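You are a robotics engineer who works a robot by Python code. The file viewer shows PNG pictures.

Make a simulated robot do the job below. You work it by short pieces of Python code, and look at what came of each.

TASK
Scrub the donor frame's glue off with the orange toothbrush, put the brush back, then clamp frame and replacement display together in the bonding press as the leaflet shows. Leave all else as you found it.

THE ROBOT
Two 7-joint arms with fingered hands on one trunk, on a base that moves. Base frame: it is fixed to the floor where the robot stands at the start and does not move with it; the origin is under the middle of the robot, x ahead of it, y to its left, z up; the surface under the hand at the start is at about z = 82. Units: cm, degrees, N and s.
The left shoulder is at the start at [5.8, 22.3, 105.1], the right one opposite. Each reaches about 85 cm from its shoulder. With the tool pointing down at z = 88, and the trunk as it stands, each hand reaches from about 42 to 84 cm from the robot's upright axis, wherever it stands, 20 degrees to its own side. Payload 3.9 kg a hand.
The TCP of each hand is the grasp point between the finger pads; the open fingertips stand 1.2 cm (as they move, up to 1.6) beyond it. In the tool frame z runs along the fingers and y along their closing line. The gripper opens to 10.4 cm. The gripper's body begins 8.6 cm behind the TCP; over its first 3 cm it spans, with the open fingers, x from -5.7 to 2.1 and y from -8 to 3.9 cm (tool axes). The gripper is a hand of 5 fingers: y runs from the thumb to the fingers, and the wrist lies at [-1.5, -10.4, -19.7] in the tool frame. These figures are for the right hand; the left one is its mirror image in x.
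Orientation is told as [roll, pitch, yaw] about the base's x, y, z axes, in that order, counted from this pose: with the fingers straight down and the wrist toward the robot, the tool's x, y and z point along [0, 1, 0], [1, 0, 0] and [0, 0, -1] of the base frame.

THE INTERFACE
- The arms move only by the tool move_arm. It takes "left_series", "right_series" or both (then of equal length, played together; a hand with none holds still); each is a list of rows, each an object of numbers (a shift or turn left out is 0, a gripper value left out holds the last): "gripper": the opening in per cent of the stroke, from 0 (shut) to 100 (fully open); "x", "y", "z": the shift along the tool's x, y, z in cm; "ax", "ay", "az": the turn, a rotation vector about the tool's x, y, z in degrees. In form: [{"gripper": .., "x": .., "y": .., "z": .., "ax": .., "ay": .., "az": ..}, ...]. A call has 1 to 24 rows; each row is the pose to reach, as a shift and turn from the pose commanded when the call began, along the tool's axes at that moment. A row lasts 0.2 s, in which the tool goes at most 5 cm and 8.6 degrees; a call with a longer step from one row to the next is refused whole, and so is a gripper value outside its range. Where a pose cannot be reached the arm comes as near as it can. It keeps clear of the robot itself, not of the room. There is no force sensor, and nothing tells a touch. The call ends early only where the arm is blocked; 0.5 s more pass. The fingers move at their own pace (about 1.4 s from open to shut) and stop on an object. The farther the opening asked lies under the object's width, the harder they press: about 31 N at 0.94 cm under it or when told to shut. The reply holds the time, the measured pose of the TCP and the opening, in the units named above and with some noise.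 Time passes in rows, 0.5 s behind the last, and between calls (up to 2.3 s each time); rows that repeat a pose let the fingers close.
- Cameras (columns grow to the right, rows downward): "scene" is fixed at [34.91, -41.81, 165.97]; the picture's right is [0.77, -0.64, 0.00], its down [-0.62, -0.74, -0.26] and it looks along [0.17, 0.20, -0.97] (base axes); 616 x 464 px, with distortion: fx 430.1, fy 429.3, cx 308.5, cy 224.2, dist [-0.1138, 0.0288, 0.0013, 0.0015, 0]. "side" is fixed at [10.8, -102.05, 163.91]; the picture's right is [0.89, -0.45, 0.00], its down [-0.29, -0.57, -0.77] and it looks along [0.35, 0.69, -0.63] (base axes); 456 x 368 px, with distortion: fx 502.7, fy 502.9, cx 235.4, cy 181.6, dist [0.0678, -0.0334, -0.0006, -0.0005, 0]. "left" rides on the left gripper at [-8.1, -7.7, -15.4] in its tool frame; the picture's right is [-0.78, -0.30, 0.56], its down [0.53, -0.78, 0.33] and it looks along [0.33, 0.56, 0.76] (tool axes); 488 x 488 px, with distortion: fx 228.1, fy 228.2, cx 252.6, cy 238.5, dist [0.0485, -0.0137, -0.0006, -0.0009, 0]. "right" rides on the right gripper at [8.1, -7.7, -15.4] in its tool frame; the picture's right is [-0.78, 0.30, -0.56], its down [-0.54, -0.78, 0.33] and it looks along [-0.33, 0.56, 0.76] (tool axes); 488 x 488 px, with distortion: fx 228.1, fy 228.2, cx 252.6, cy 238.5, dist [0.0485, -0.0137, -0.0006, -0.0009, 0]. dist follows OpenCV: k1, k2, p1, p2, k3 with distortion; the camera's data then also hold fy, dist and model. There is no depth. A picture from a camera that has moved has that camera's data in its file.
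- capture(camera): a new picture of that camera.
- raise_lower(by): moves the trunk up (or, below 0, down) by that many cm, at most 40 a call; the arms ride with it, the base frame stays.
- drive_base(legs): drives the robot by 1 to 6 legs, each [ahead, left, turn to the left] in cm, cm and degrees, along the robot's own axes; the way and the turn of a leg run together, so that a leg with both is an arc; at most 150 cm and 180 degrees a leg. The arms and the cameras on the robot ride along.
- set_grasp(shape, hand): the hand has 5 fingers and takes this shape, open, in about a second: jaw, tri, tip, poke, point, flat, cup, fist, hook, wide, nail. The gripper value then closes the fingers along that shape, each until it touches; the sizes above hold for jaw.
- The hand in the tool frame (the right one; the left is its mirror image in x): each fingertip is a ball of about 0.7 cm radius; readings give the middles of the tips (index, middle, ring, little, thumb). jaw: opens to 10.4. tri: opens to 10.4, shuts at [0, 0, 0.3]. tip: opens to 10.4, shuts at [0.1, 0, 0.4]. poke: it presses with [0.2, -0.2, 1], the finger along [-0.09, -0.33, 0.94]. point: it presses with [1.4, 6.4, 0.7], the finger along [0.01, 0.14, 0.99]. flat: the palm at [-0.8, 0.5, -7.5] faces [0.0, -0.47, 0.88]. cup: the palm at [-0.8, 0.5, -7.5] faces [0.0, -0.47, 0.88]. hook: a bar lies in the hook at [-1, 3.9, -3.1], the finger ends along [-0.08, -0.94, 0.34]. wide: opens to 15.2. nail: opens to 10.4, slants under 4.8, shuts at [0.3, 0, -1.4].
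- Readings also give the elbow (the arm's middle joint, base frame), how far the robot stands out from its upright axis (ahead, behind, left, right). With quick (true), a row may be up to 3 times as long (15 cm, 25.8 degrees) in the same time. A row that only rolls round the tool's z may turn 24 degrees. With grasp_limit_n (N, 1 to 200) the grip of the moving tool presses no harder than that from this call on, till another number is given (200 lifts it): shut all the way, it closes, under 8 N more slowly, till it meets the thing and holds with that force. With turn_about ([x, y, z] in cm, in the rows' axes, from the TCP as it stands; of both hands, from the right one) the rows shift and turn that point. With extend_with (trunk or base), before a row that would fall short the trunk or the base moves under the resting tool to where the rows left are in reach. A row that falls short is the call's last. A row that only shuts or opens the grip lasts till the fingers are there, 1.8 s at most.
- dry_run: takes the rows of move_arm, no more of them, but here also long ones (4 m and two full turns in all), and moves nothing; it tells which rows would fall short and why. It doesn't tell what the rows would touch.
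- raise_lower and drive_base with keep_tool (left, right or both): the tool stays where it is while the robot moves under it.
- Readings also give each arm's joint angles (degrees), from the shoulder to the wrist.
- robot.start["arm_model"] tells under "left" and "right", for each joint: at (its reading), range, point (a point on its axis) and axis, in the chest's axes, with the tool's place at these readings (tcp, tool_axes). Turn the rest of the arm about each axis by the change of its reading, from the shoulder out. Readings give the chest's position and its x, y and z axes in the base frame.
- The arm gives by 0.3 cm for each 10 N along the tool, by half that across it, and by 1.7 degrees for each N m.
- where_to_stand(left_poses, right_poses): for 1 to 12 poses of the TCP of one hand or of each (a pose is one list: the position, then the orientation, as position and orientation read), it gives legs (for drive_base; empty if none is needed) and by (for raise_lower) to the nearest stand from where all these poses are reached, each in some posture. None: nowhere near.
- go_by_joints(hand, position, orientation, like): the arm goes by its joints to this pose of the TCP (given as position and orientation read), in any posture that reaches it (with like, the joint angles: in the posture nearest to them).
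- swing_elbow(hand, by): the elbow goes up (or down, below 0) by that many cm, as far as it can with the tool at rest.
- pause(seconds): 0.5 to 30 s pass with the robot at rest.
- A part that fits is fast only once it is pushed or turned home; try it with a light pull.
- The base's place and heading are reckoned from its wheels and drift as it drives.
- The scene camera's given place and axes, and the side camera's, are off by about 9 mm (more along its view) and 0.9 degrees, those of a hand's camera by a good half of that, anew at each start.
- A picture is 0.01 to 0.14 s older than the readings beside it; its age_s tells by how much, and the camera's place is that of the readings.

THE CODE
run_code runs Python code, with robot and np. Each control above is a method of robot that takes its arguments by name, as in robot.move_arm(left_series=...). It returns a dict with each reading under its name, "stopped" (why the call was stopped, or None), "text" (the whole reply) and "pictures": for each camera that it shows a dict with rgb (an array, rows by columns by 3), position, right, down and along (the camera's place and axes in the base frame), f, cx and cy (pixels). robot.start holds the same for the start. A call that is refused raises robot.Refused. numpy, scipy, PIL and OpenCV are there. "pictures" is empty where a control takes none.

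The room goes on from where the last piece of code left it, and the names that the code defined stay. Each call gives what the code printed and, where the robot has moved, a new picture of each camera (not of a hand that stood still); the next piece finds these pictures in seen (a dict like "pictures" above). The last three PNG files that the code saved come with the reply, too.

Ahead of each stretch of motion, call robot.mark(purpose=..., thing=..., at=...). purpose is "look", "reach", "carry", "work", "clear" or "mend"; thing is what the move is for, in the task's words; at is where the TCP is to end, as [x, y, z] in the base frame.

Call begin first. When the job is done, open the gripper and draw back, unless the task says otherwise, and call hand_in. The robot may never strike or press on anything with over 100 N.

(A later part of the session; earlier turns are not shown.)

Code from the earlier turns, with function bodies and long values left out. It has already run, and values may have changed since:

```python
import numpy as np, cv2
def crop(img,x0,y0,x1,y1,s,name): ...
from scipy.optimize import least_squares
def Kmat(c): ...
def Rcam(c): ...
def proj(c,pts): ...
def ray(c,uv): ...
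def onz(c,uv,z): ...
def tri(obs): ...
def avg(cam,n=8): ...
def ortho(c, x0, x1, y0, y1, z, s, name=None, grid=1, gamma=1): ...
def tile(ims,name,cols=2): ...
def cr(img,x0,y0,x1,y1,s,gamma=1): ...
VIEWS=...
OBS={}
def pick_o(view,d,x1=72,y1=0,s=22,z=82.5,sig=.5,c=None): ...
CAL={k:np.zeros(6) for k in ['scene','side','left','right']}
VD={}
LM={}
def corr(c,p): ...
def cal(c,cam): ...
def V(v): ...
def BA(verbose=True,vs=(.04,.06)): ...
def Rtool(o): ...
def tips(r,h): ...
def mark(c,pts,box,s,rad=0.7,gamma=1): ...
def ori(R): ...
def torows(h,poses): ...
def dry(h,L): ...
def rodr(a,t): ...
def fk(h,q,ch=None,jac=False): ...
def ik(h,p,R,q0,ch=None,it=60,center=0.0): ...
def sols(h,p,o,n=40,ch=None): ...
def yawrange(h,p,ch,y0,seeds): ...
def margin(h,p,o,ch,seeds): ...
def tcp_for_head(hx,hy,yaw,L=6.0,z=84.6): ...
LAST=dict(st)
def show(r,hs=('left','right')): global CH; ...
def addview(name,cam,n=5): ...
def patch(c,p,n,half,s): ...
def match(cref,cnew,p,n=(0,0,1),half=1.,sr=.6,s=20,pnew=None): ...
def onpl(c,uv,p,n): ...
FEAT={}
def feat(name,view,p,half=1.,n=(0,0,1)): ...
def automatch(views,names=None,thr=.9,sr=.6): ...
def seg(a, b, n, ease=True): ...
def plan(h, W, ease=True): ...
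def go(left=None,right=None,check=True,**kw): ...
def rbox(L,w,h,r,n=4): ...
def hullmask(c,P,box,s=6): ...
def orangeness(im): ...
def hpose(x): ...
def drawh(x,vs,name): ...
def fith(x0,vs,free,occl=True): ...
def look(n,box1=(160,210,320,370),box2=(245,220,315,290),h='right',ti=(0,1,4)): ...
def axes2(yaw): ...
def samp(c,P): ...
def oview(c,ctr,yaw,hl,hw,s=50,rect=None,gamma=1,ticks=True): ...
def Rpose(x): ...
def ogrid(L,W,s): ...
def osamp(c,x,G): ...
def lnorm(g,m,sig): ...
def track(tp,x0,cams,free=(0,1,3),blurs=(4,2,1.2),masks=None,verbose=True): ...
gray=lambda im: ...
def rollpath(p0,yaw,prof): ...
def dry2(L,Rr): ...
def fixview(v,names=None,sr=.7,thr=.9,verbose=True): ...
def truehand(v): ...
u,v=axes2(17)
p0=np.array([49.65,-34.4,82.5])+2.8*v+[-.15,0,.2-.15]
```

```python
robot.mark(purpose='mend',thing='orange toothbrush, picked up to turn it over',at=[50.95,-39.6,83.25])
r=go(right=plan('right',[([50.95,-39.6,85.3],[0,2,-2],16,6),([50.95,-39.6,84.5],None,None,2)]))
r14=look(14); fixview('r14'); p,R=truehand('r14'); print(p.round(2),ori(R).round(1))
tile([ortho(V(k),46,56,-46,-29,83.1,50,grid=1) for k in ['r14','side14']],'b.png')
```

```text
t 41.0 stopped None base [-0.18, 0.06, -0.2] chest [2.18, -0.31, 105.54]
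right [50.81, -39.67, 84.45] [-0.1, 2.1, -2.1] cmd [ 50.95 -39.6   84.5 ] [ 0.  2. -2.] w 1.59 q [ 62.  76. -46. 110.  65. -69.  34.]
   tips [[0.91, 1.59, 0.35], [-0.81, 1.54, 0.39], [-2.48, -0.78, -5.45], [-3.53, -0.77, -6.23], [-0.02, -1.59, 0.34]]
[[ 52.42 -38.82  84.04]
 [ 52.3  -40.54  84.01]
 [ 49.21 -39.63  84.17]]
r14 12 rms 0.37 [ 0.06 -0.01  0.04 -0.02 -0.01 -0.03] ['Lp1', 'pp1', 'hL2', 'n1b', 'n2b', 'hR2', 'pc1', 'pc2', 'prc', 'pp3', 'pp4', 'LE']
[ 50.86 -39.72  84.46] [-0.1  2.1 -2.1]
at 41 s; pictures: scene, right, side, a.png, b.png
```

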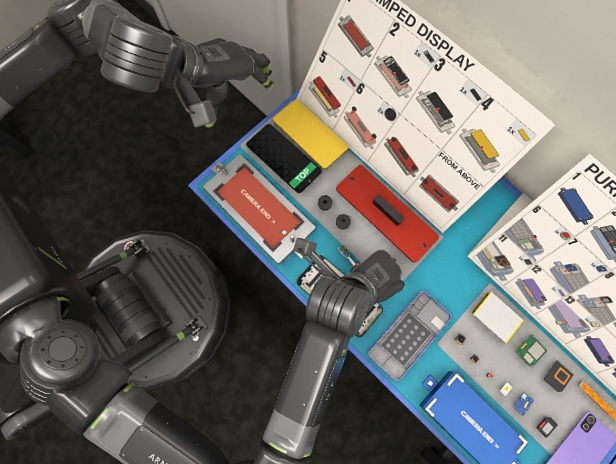

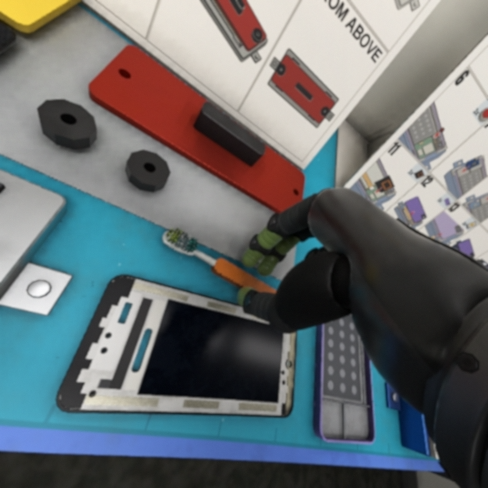

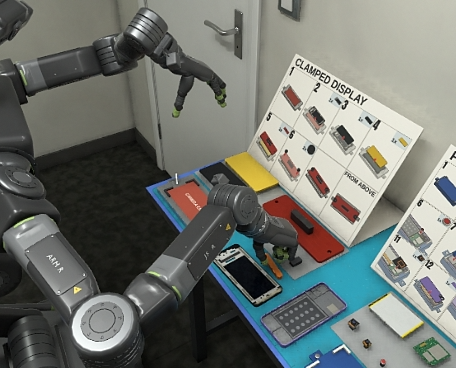

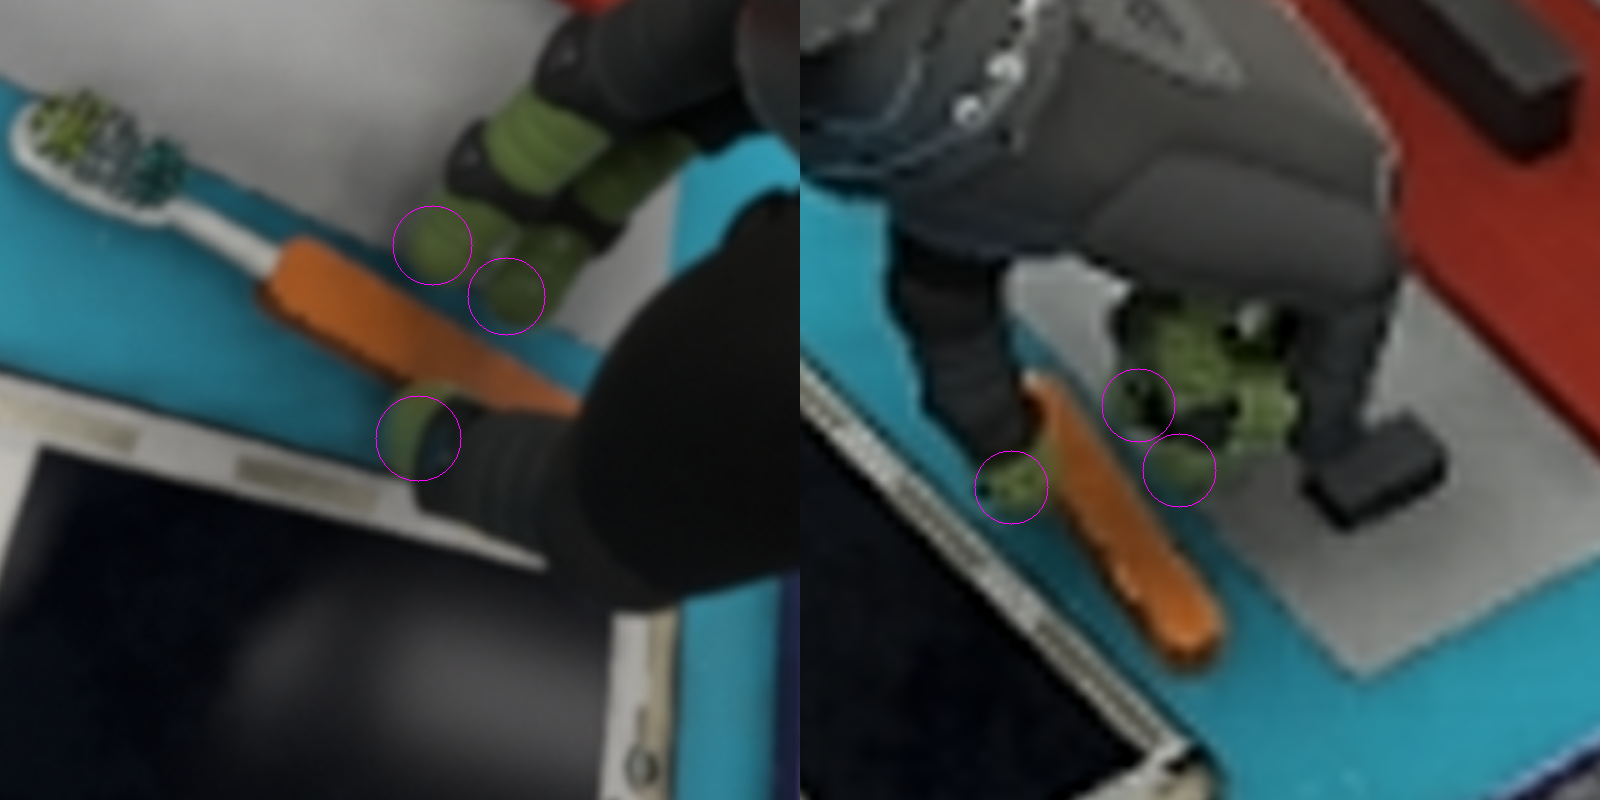

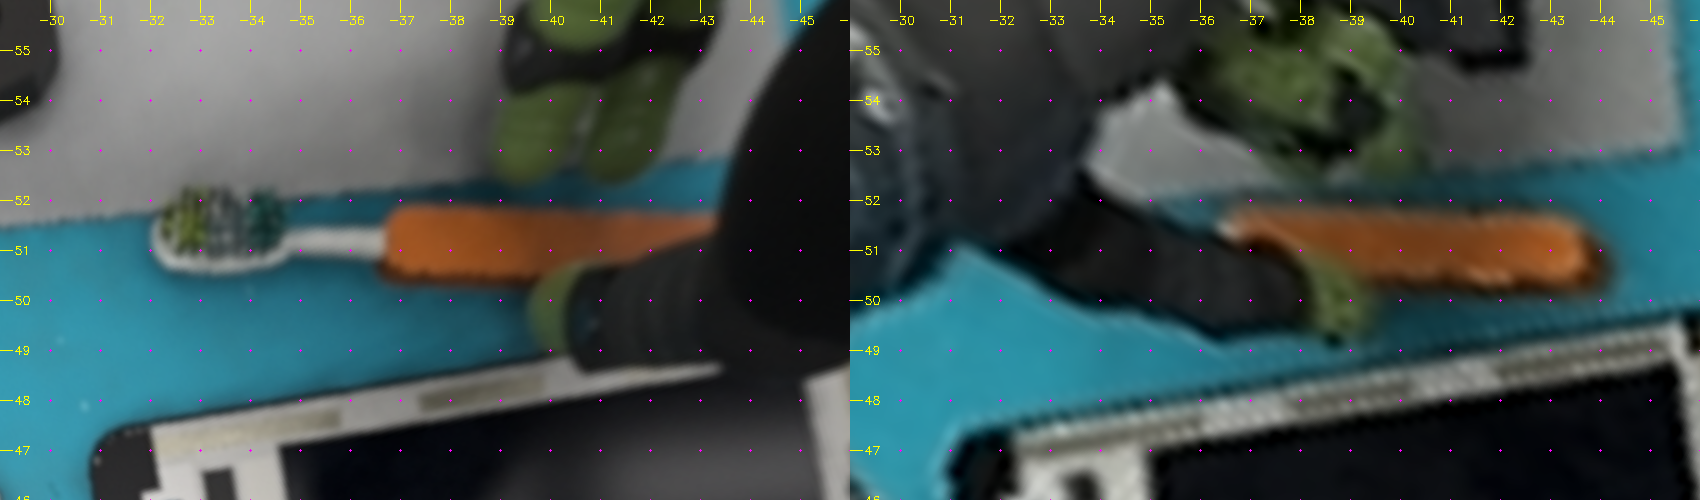

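```python
r=go(right=plan('right',[([51.17,-39.6,84.2],None,None,1),([51.17,-39.6,83.15],None,None,3)]))
r15=look(15); fixview('r15'); p,R=truehand('r15'); print(p.round(2),ori(R).round(1))
tile([ortho(V(k),46,56,-46,-29,83.1,50,grid=1) for k in ['r15','side15']],'b.png')
```

```text
t 42.1 stopped None base [-0.18, 0.06, -0.2] chest [2.14, -0.27, 105.55]
right [51.14, -39.55, 83.31] [0.1, 1.8, -2.1] cmd [ 51.17 -39.6   83.15] [ 0.  2. -2.] w 1.6 q [ 61.  76. -47. 109.  64. -68.  35.]
   tips [[0.91, 1.36, 0.41], [-0.81, 1.54, 0.39], [-2.48, -0.78, -5.45], [-3.53, -0.77, -6.23], [-0.02, -1.59, 0.34]]
[[ 52.52 -38.69  82.86]
 [ 52.64 -40.41  82.87]
 [ 49.54 -39.51  83.02]]
r15 10 rms 0.42 [-0.01 -0.01  0.08 -0.05 -0.02 -0.05] ['Lp1', 'pp1', 'hL2', 'n1b', 'n2b', 'pc1', 'pc2', 'prc', 'pp3', 'pp4']
[ 51.21 -39.57  83.25] [ 0.1  1.7 -2.1]
at 42 s; pictures: scene, right, side, a.png, b.png
```

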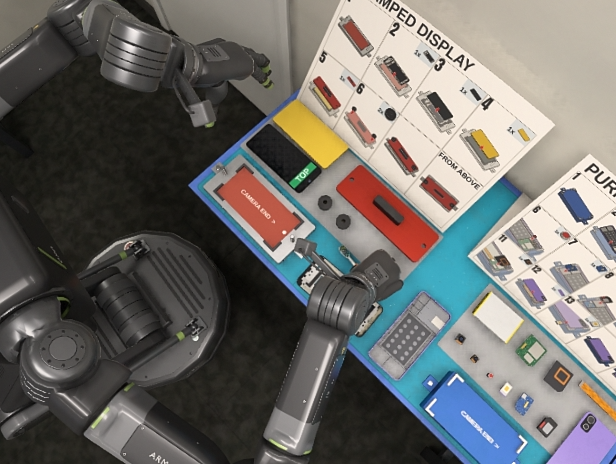

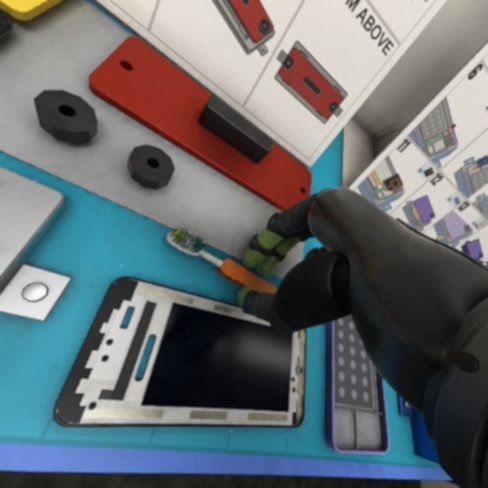

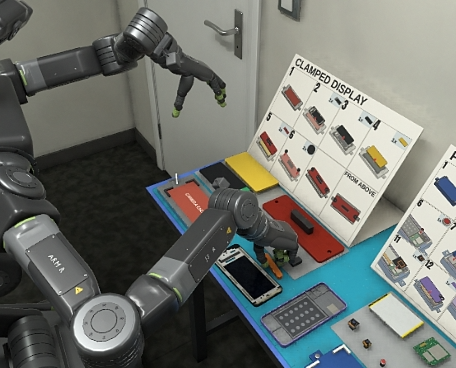

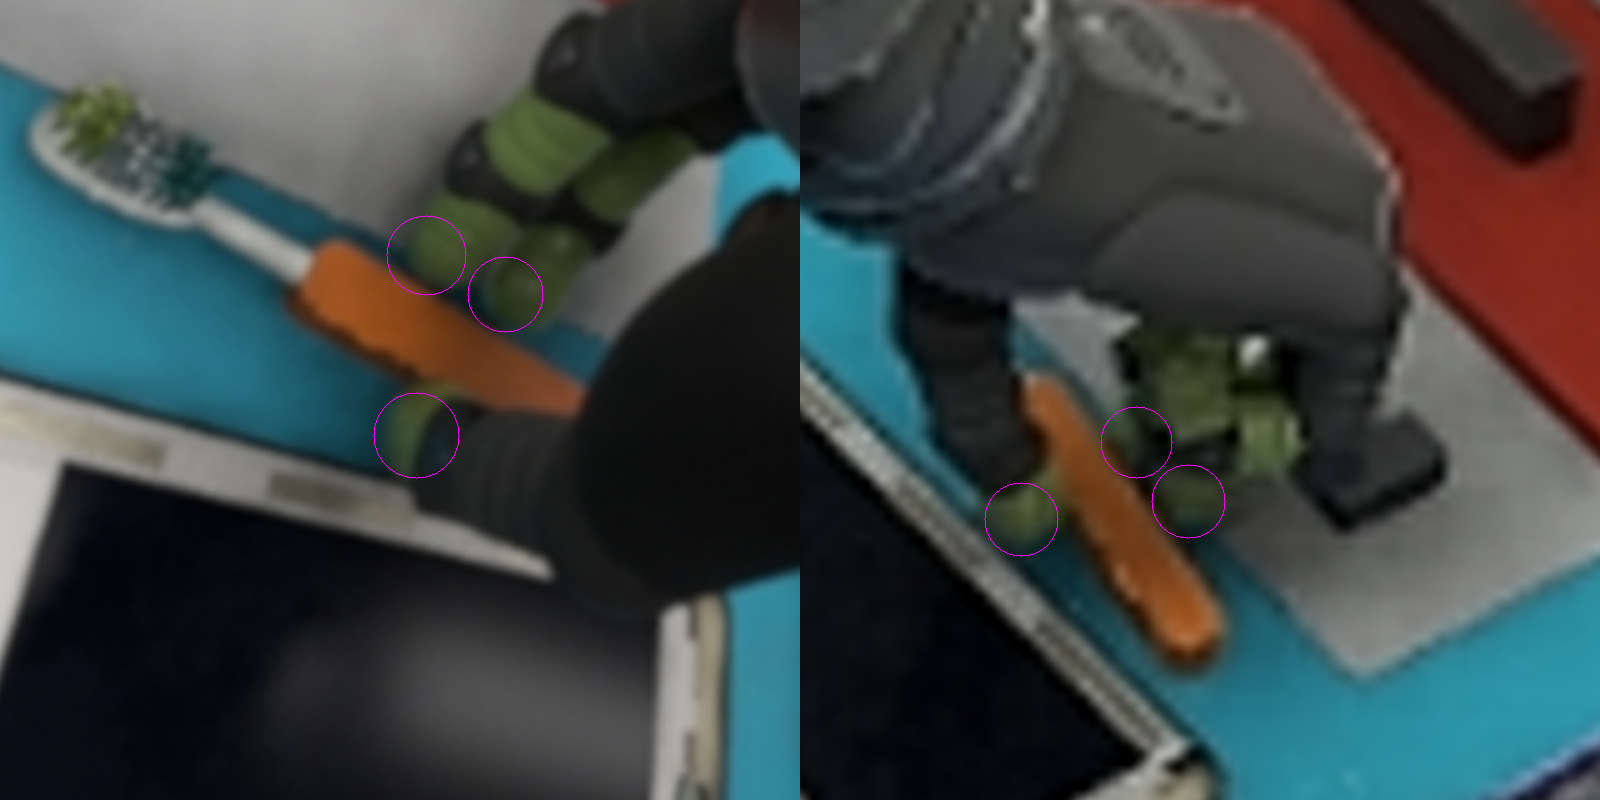

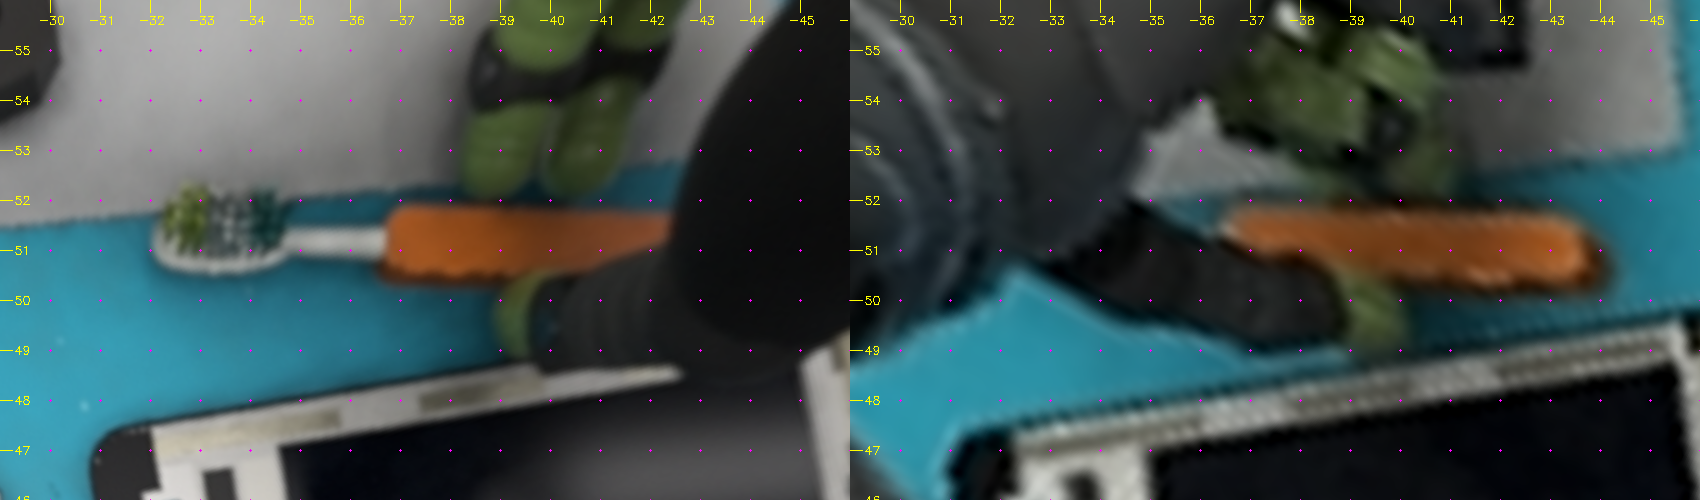

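```python
r=go(right=plan('right',[(None,None,0,1),(None,None,0,2)]),grasp_limit_n=6)
r16=look(16); fixview('r16'); p,R=truehand('r16'); print(p.round(2),ori(R).round(1))
tile([ortho(V(k),46,56,-46,-29,83.1,50,grid=1) for k in ['r16','side16']],'b.png')
```

```text
t 43.5 stopped None base [-0.18, 0.06, -0.2] chest [2.16, -0.29, 105.54]
right [51.05, -39.54, 83.16] [0.1, 2.0, -2.2] cmd [ 51.17 -39.6   83.15] [ 0.  2. -2.] w 0.89 q [ 60.  76. -47. 109.  64. -68.  35.]
   tips [[0.81, 1.24, 0.39], [-0.88, 1.11, 0.37], [-2.54, -0.68, -6.06], [-3.6, -0.78, -6.6], [0.02, -1.27, 0.33]]
[[ 52.31 -38.78  82.73]
 [ 52.11 -40.46  82.75]
 [ 49.77 -39.47  82.87]]
r16 11 rms 0.44 [-0.01 -0.    0.07 -0.03 -0.01 -0.05] ['Lp1', 'pp1', 'hL2', 'n1b', 'n2b', 'hR2', 'pc1', 'pc2', 'prc', 'pp3', 'pp4']
[ 51.09 -39.55  83.11] [ 0.1  2.  -2.2]
at 43 s; pictures: scene, right, side, a.png, b.png
```

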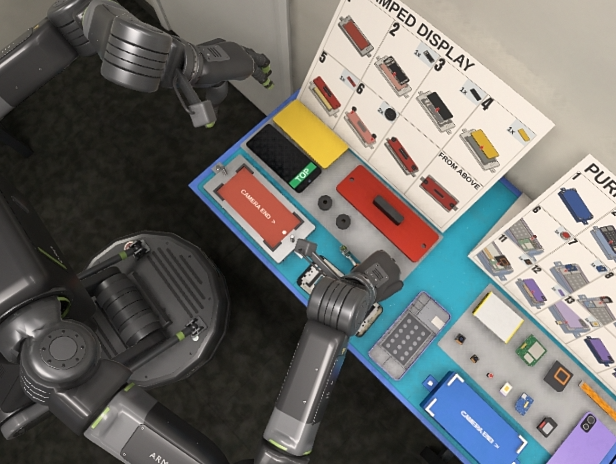

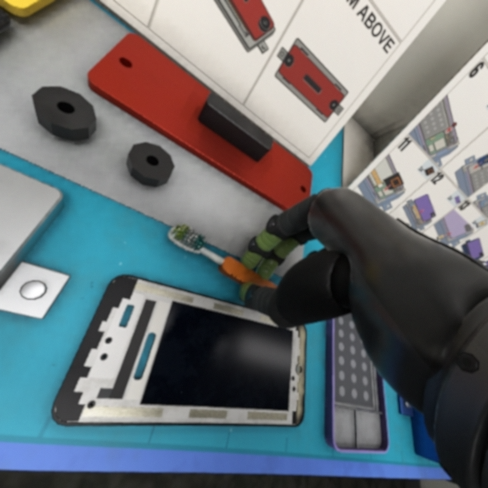

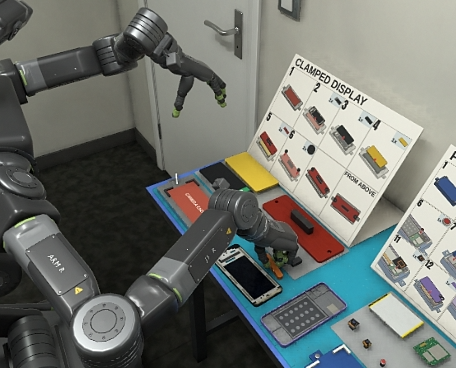

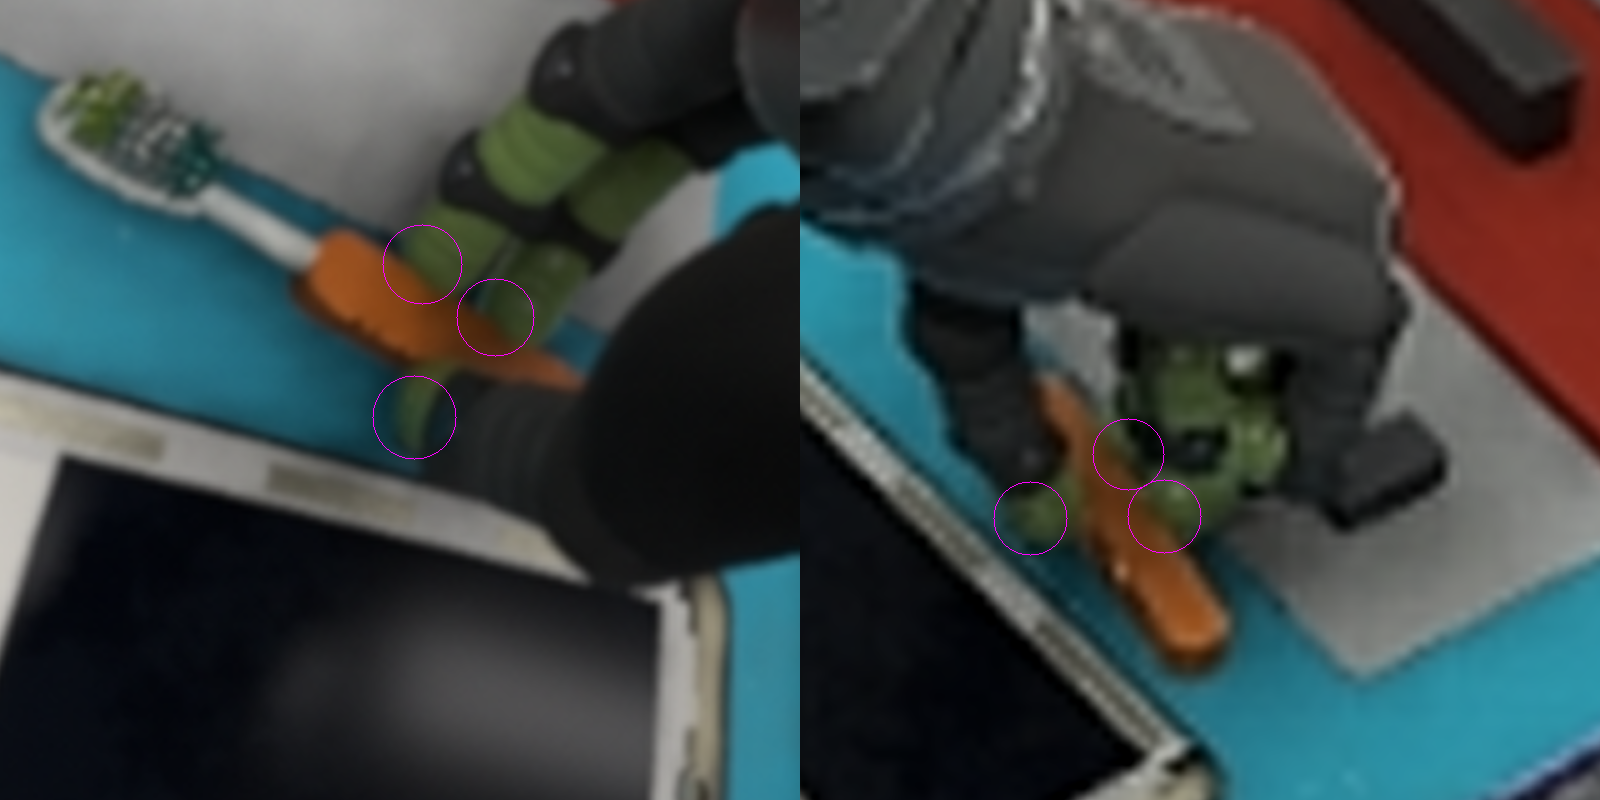

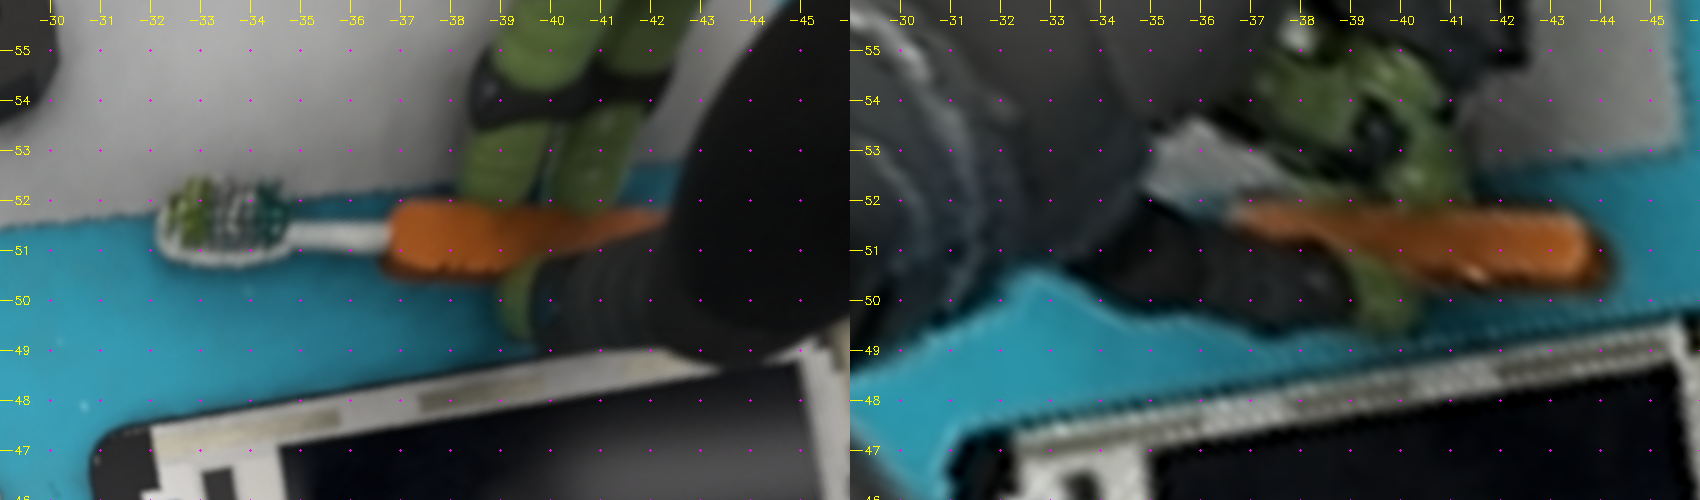

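```python
robot.mark(purpose='mend',thing='orange toothbrush, picked up to turn it over',at=[51.5,-39,86.5])
r=go(right=plan('right',[([51.17,-39.6,84.7],None,None,3),([51.5,-39,86.5],None,None,2)],ease=False))
r17=look(17); fixview('r17')
```

```text
t 44.9 stopped None base [-0.18, 0.06, -0.2] chest [2.19, -0.3, 105.54]
right [51.28, -38.98, 86.36] [0.0, 2.1, -2.2] cmd [ 51.5 -39.   86.5] [ 0.  2. -2.] w 0.83 q [ 64.  74. -45. 109.  66. -74.  34.]
   tips [[0.81, 1.24, 0.39], [-0.88, 1.11, 0.37], [-2.55, -0.4, -6.57], [-3.66, -0.5, -6.96], [0.02, -1.27, 0.33]]
[[ 52.54 -38.22  85.92]
 [ 52.34 -39.9   85.95]
 [ 50.   -38.91  86.08]]
r17 11 rms 0.27 [-0.04 -0.01 -0.04 -0.07 -0.01 -0.02] ['LE', 'Lp1', 'pp1', 'hL2', 'n1b', 'n2b', 'pc1', 'pc2', 'prc', 'pp3', 'pp4']
at 45 s; pictures: scene, right, side, a.png
```

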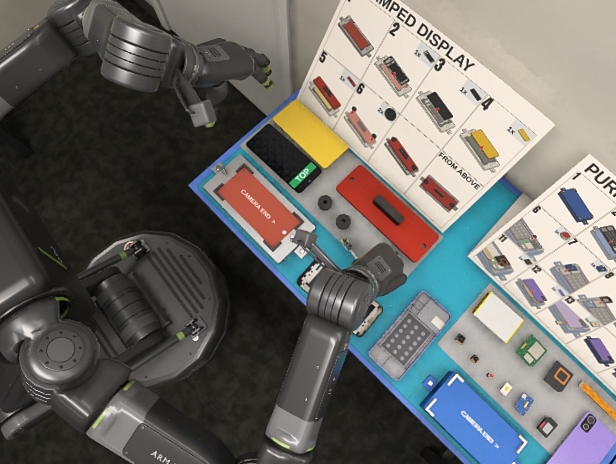

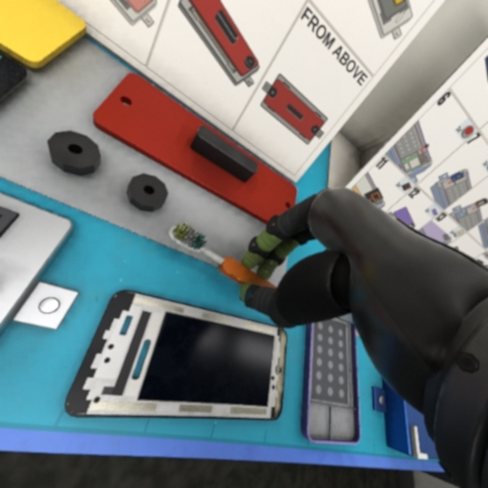

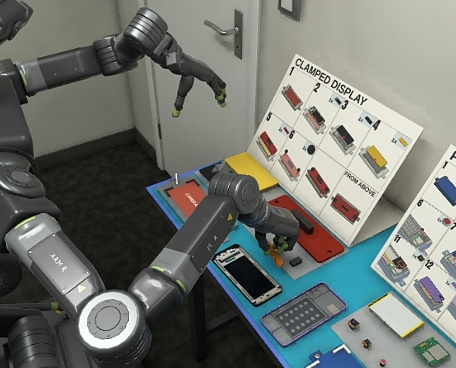

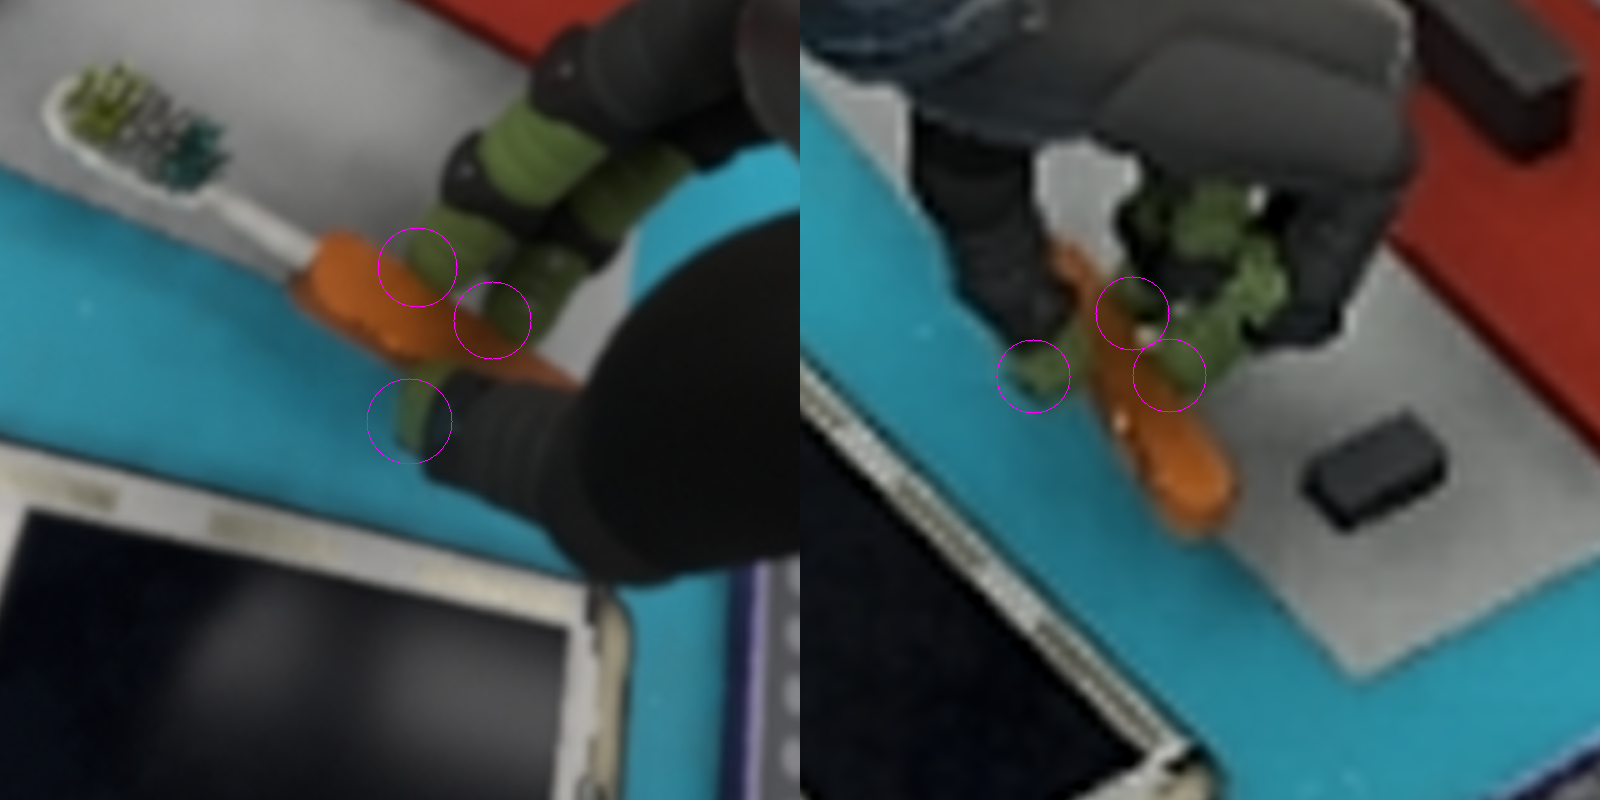

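```python
PSI=-10; u,v=axes2(PSI)
pR=np.array([50.9,-21.0,94.]); RR=Rtool([0,-60,PSI]); RL=Rtool([0,30,PSI])
head=pR+RR@np.array([6.1,0.1,0.1-.5]); pL=head.copy(); preL=pL-4.5*RL[:,2]
print(head,preL)
print(dry2([(preL,[0,30,PSI]),(pL,[0,30,PSI]),(pL,[0,30,PSI]),(pL,[0,-60,PSI]),(pL,[0,-60,PSI])],[(pR,[0,-60,PSI]),(pR,[0,-60,PSI]),(pR+8*u,[0,-60,PSI]),(pR+8*u,[0,30,PSI]),(pR,[0,30,PSI])]))
```

```text
[ 51.66734686 -14.94120162  94.28660254] [ 53.8831643  -15.33191002  98.18371686]
['left hand would fall short: row 1 (row 1: joint 2 at its end (1 is at the shoulder); short by 0.5 cm and 1.0 degrees; another posture of the arm reaches the last pose; with extend_with the robot looks for a place from which the rows are in reach)', 'right hand would fall short: row 4 (row 4: joint 4 at its end (1 is at the shoulder); short by 0.2 cm and 82.0 degrees; another posture of the arm reaches the last pose; with extend_with the robot looks for a place from which the rows are in reach)']
at 45 s; pictures: scene, side
```

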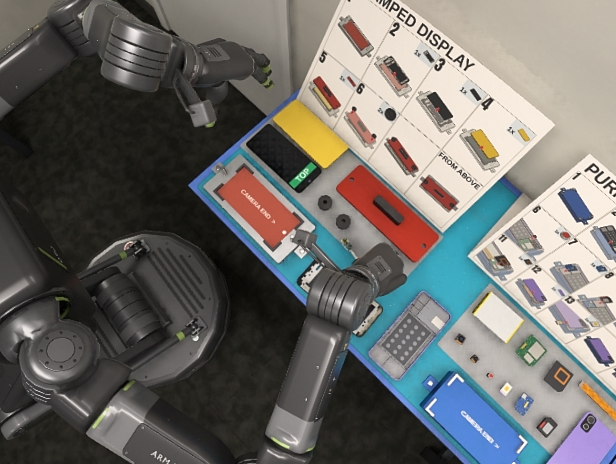

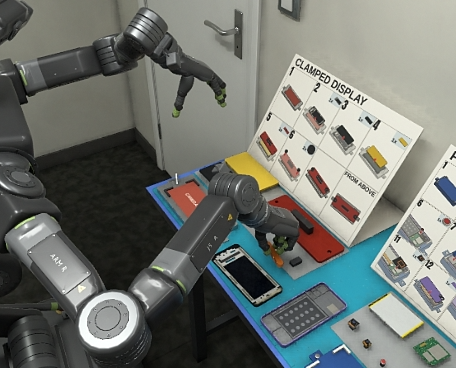

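```python
for pR,PSI in [([52,-15,94],-5),([53,-14,93],-5),([52,-16,93],0)]:
    u,v=axes2(PSI); pR=np.array(pR,float); RR=Rtool([0,-60,PSI]); RL=Rtool([0,30,PSI])
    pL=pR+RR@np.array([6.1,0.1,0.1-.5]); preL=pL-4.5*RL[:,2]
    pL2=np.array([52,-17,92.]); pR2=pL2+6*u; 
    oL=[0,30,PSI];oR=[0,-60,PSI]
    print(pR,PSI,dry2([(preL,oL),(pL,oL),(pL,oL),(pL,[0,0,PSI]),(pL2,[0,-30,PSI]),(pL2,oR),(pL2,oR)],[(pR,oR),(pR,oR),(pR+7*u,oR),(pR+12*u+[2,0,1],[0,-30,PSI]),(pR2+8*u+[2,0,3],[0,0,PSI]),(pR2-4*RL[:,2],oL),(pR2,oL)]))
```

```text
[ 52. -15.  94.] -5 ['every row is in reach']
[ 53. -14.  93.] -5 ['every row is in reach']
[ 52. -16.  93.] 0 ['every row is in reach']
at 45 s; pictures: scene, side
```

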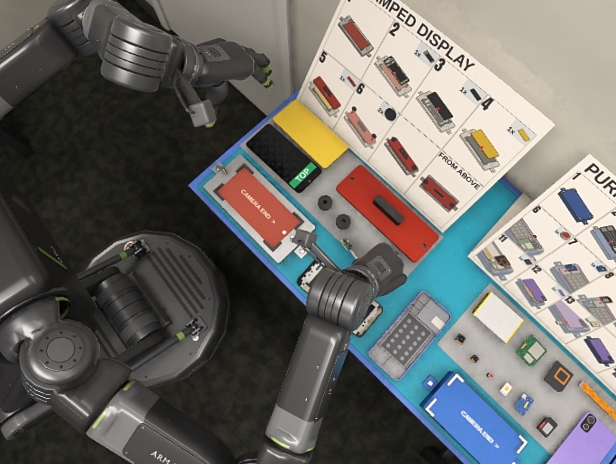

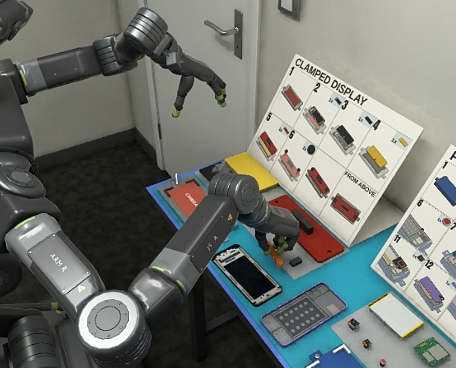

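```python
PSI=-5; u,v=axes2(PSI); pR=np.array([51.5,-15,93.5]); RR=Rtool([0,-60,PSI]); RL=Rtool([0,30,PSI])
pL=pR+RR@np.array([6.1,0.1,0.1-.5]); preL=pL-3.5*RL[:,2]
robot.mark(purpose='mend',thing='orange toothbrush, handed over to turn it bristles down',at=pR.tolist())
robot.set_grasp(shape='tri',hand='left')
r=go(right=plan('right',[([51.5,-32,92],[0,-18,-3],None,4),(pR,RR,None,9)],ease=False),left=plan('left',[(preL-2.5*RL[:,2],RL,35,9),(preL,None,None,4)]))
def look2(n,pt,hw=5,views=('left','right','side','scene')):
    ims=[]
    for cam in views:
        nm=(cam[0] if cam in('left','right') else cam)+str(n); addview(nm,cam,4); c=V(nm)
        q=proj(c,pt); k=hw*c['f']/((pt-c['position'])@c['along']); box=(q[0]-k,q[1]-k,q[0]+k,q[1]+k)
        T=np.vstack([tips(LAST,h)[[0,1,4]] for h in('left','right')])
        im=cr(c['rgb'],*box,350/k)
        for p in T:
            uv=(proj(c,p)-box[:2])*350/k; cv2.circle(im,tuple(int(round(a)) for a in uv),4,(255,0,255),1)
        ims.append(im)
    tile(ims,'a.png')
look2(18,pL+2*u,6)
```

```text
t 49.7 stopped None base [-0.18, 0.06, -0.2] chest [2.23, -0.17, 105.42]
left [53.48, -8.87, 96.88] [0.1, 30.0, -5.0] cmd [53.48 -9.05 96.82] [ 0. 30. -5.] w 3.73 q [114.  -6. -85.  51.  94. -97.  53.]
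   tips [[-0.92, 2.5, 0.4], [0.89, 2.54, 0.42], [2.49, -0.69, -5.49], [3.57, -0.78, -6.14], [-0.06, -2.54, 0.3]]
right [51.56, -15.01, 93.76] [0.0, -59.8, -4.9] cmd [ 51.5 -15.   93.5] [  0. -60.  -5.] w 0.05 q [ 52.  43. -64. 138. -36. -86.  73.]
   tips [[0.84, 0.41, 0.38], [-0.86, 0.32, 0.39], [-2.49, -0.68, -6.3], [-3.51, -0.83, -6.88], [0.14, -0.41, 0.28]]
at 50 s; pictures: scene, right, left, side, a.png
```

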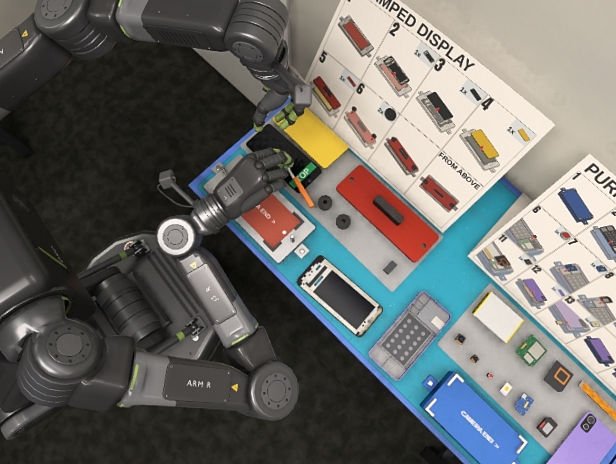

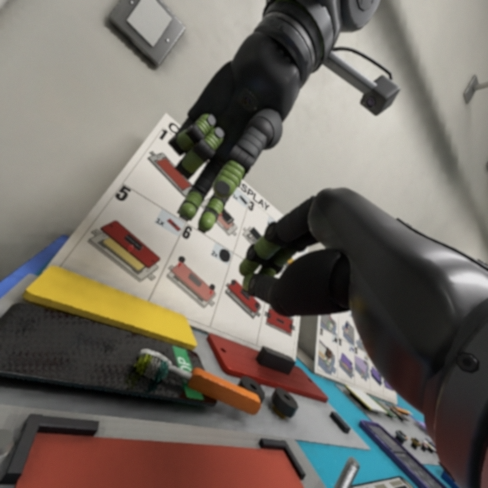

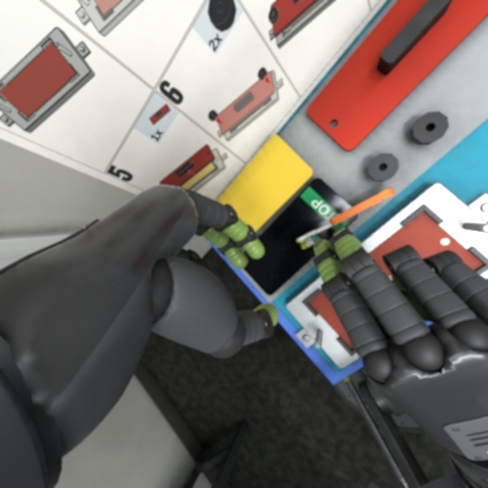

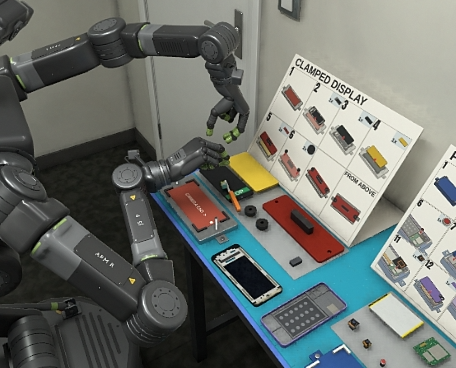

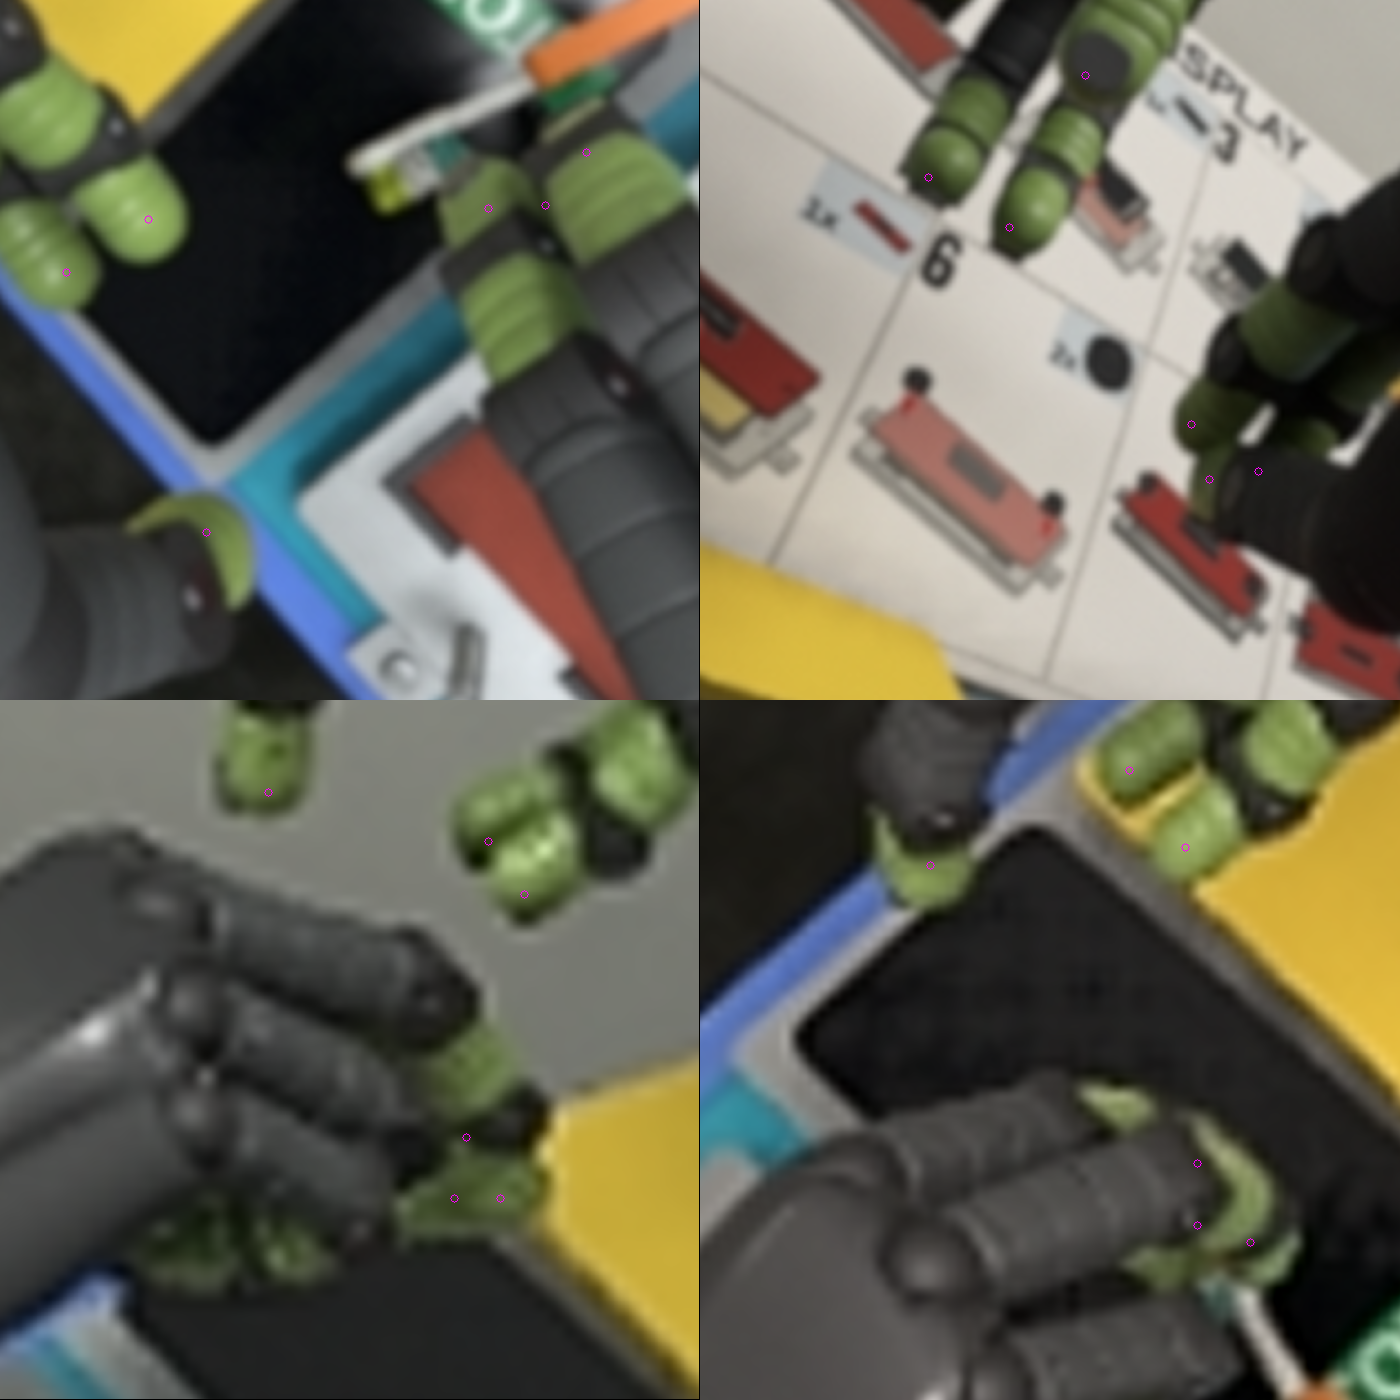

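```python
for n in ['O','gNR','gFL']: FEAT.pop(n,None)
fixview('l18'); fixview('r18')
tile([ortho(V(k),46,62,-28,0,83.7,32,grid=1,gamma=.7) for k in ['scene','scene18','l18','side18']],'a.png')
tile([cr(V('r18')['rgb'],0,280,320,440,5,.7),cr(V('side18')['rgb'],190,155,290,230,11,.7)],'b.png',1)
```

```text
l18 8 rms 0.24 [ 0.14  0.06  0.14  0.06 -0.03  0.  ] ['dot', 'tabC', 'tabL', 'L6', 'Lp3', 'L5', 'n1b', 'n2b']
r18 8 rms 0.54 [ 0.02 -0.22  0.46  0.01 -0.1  -0.18] ['L2x', 'Lp3', 'L5', 'trayNR', 'L3', 'n1b', 'n2b', 'pc1']
at 50 s; pictures: a.png, b.png
```

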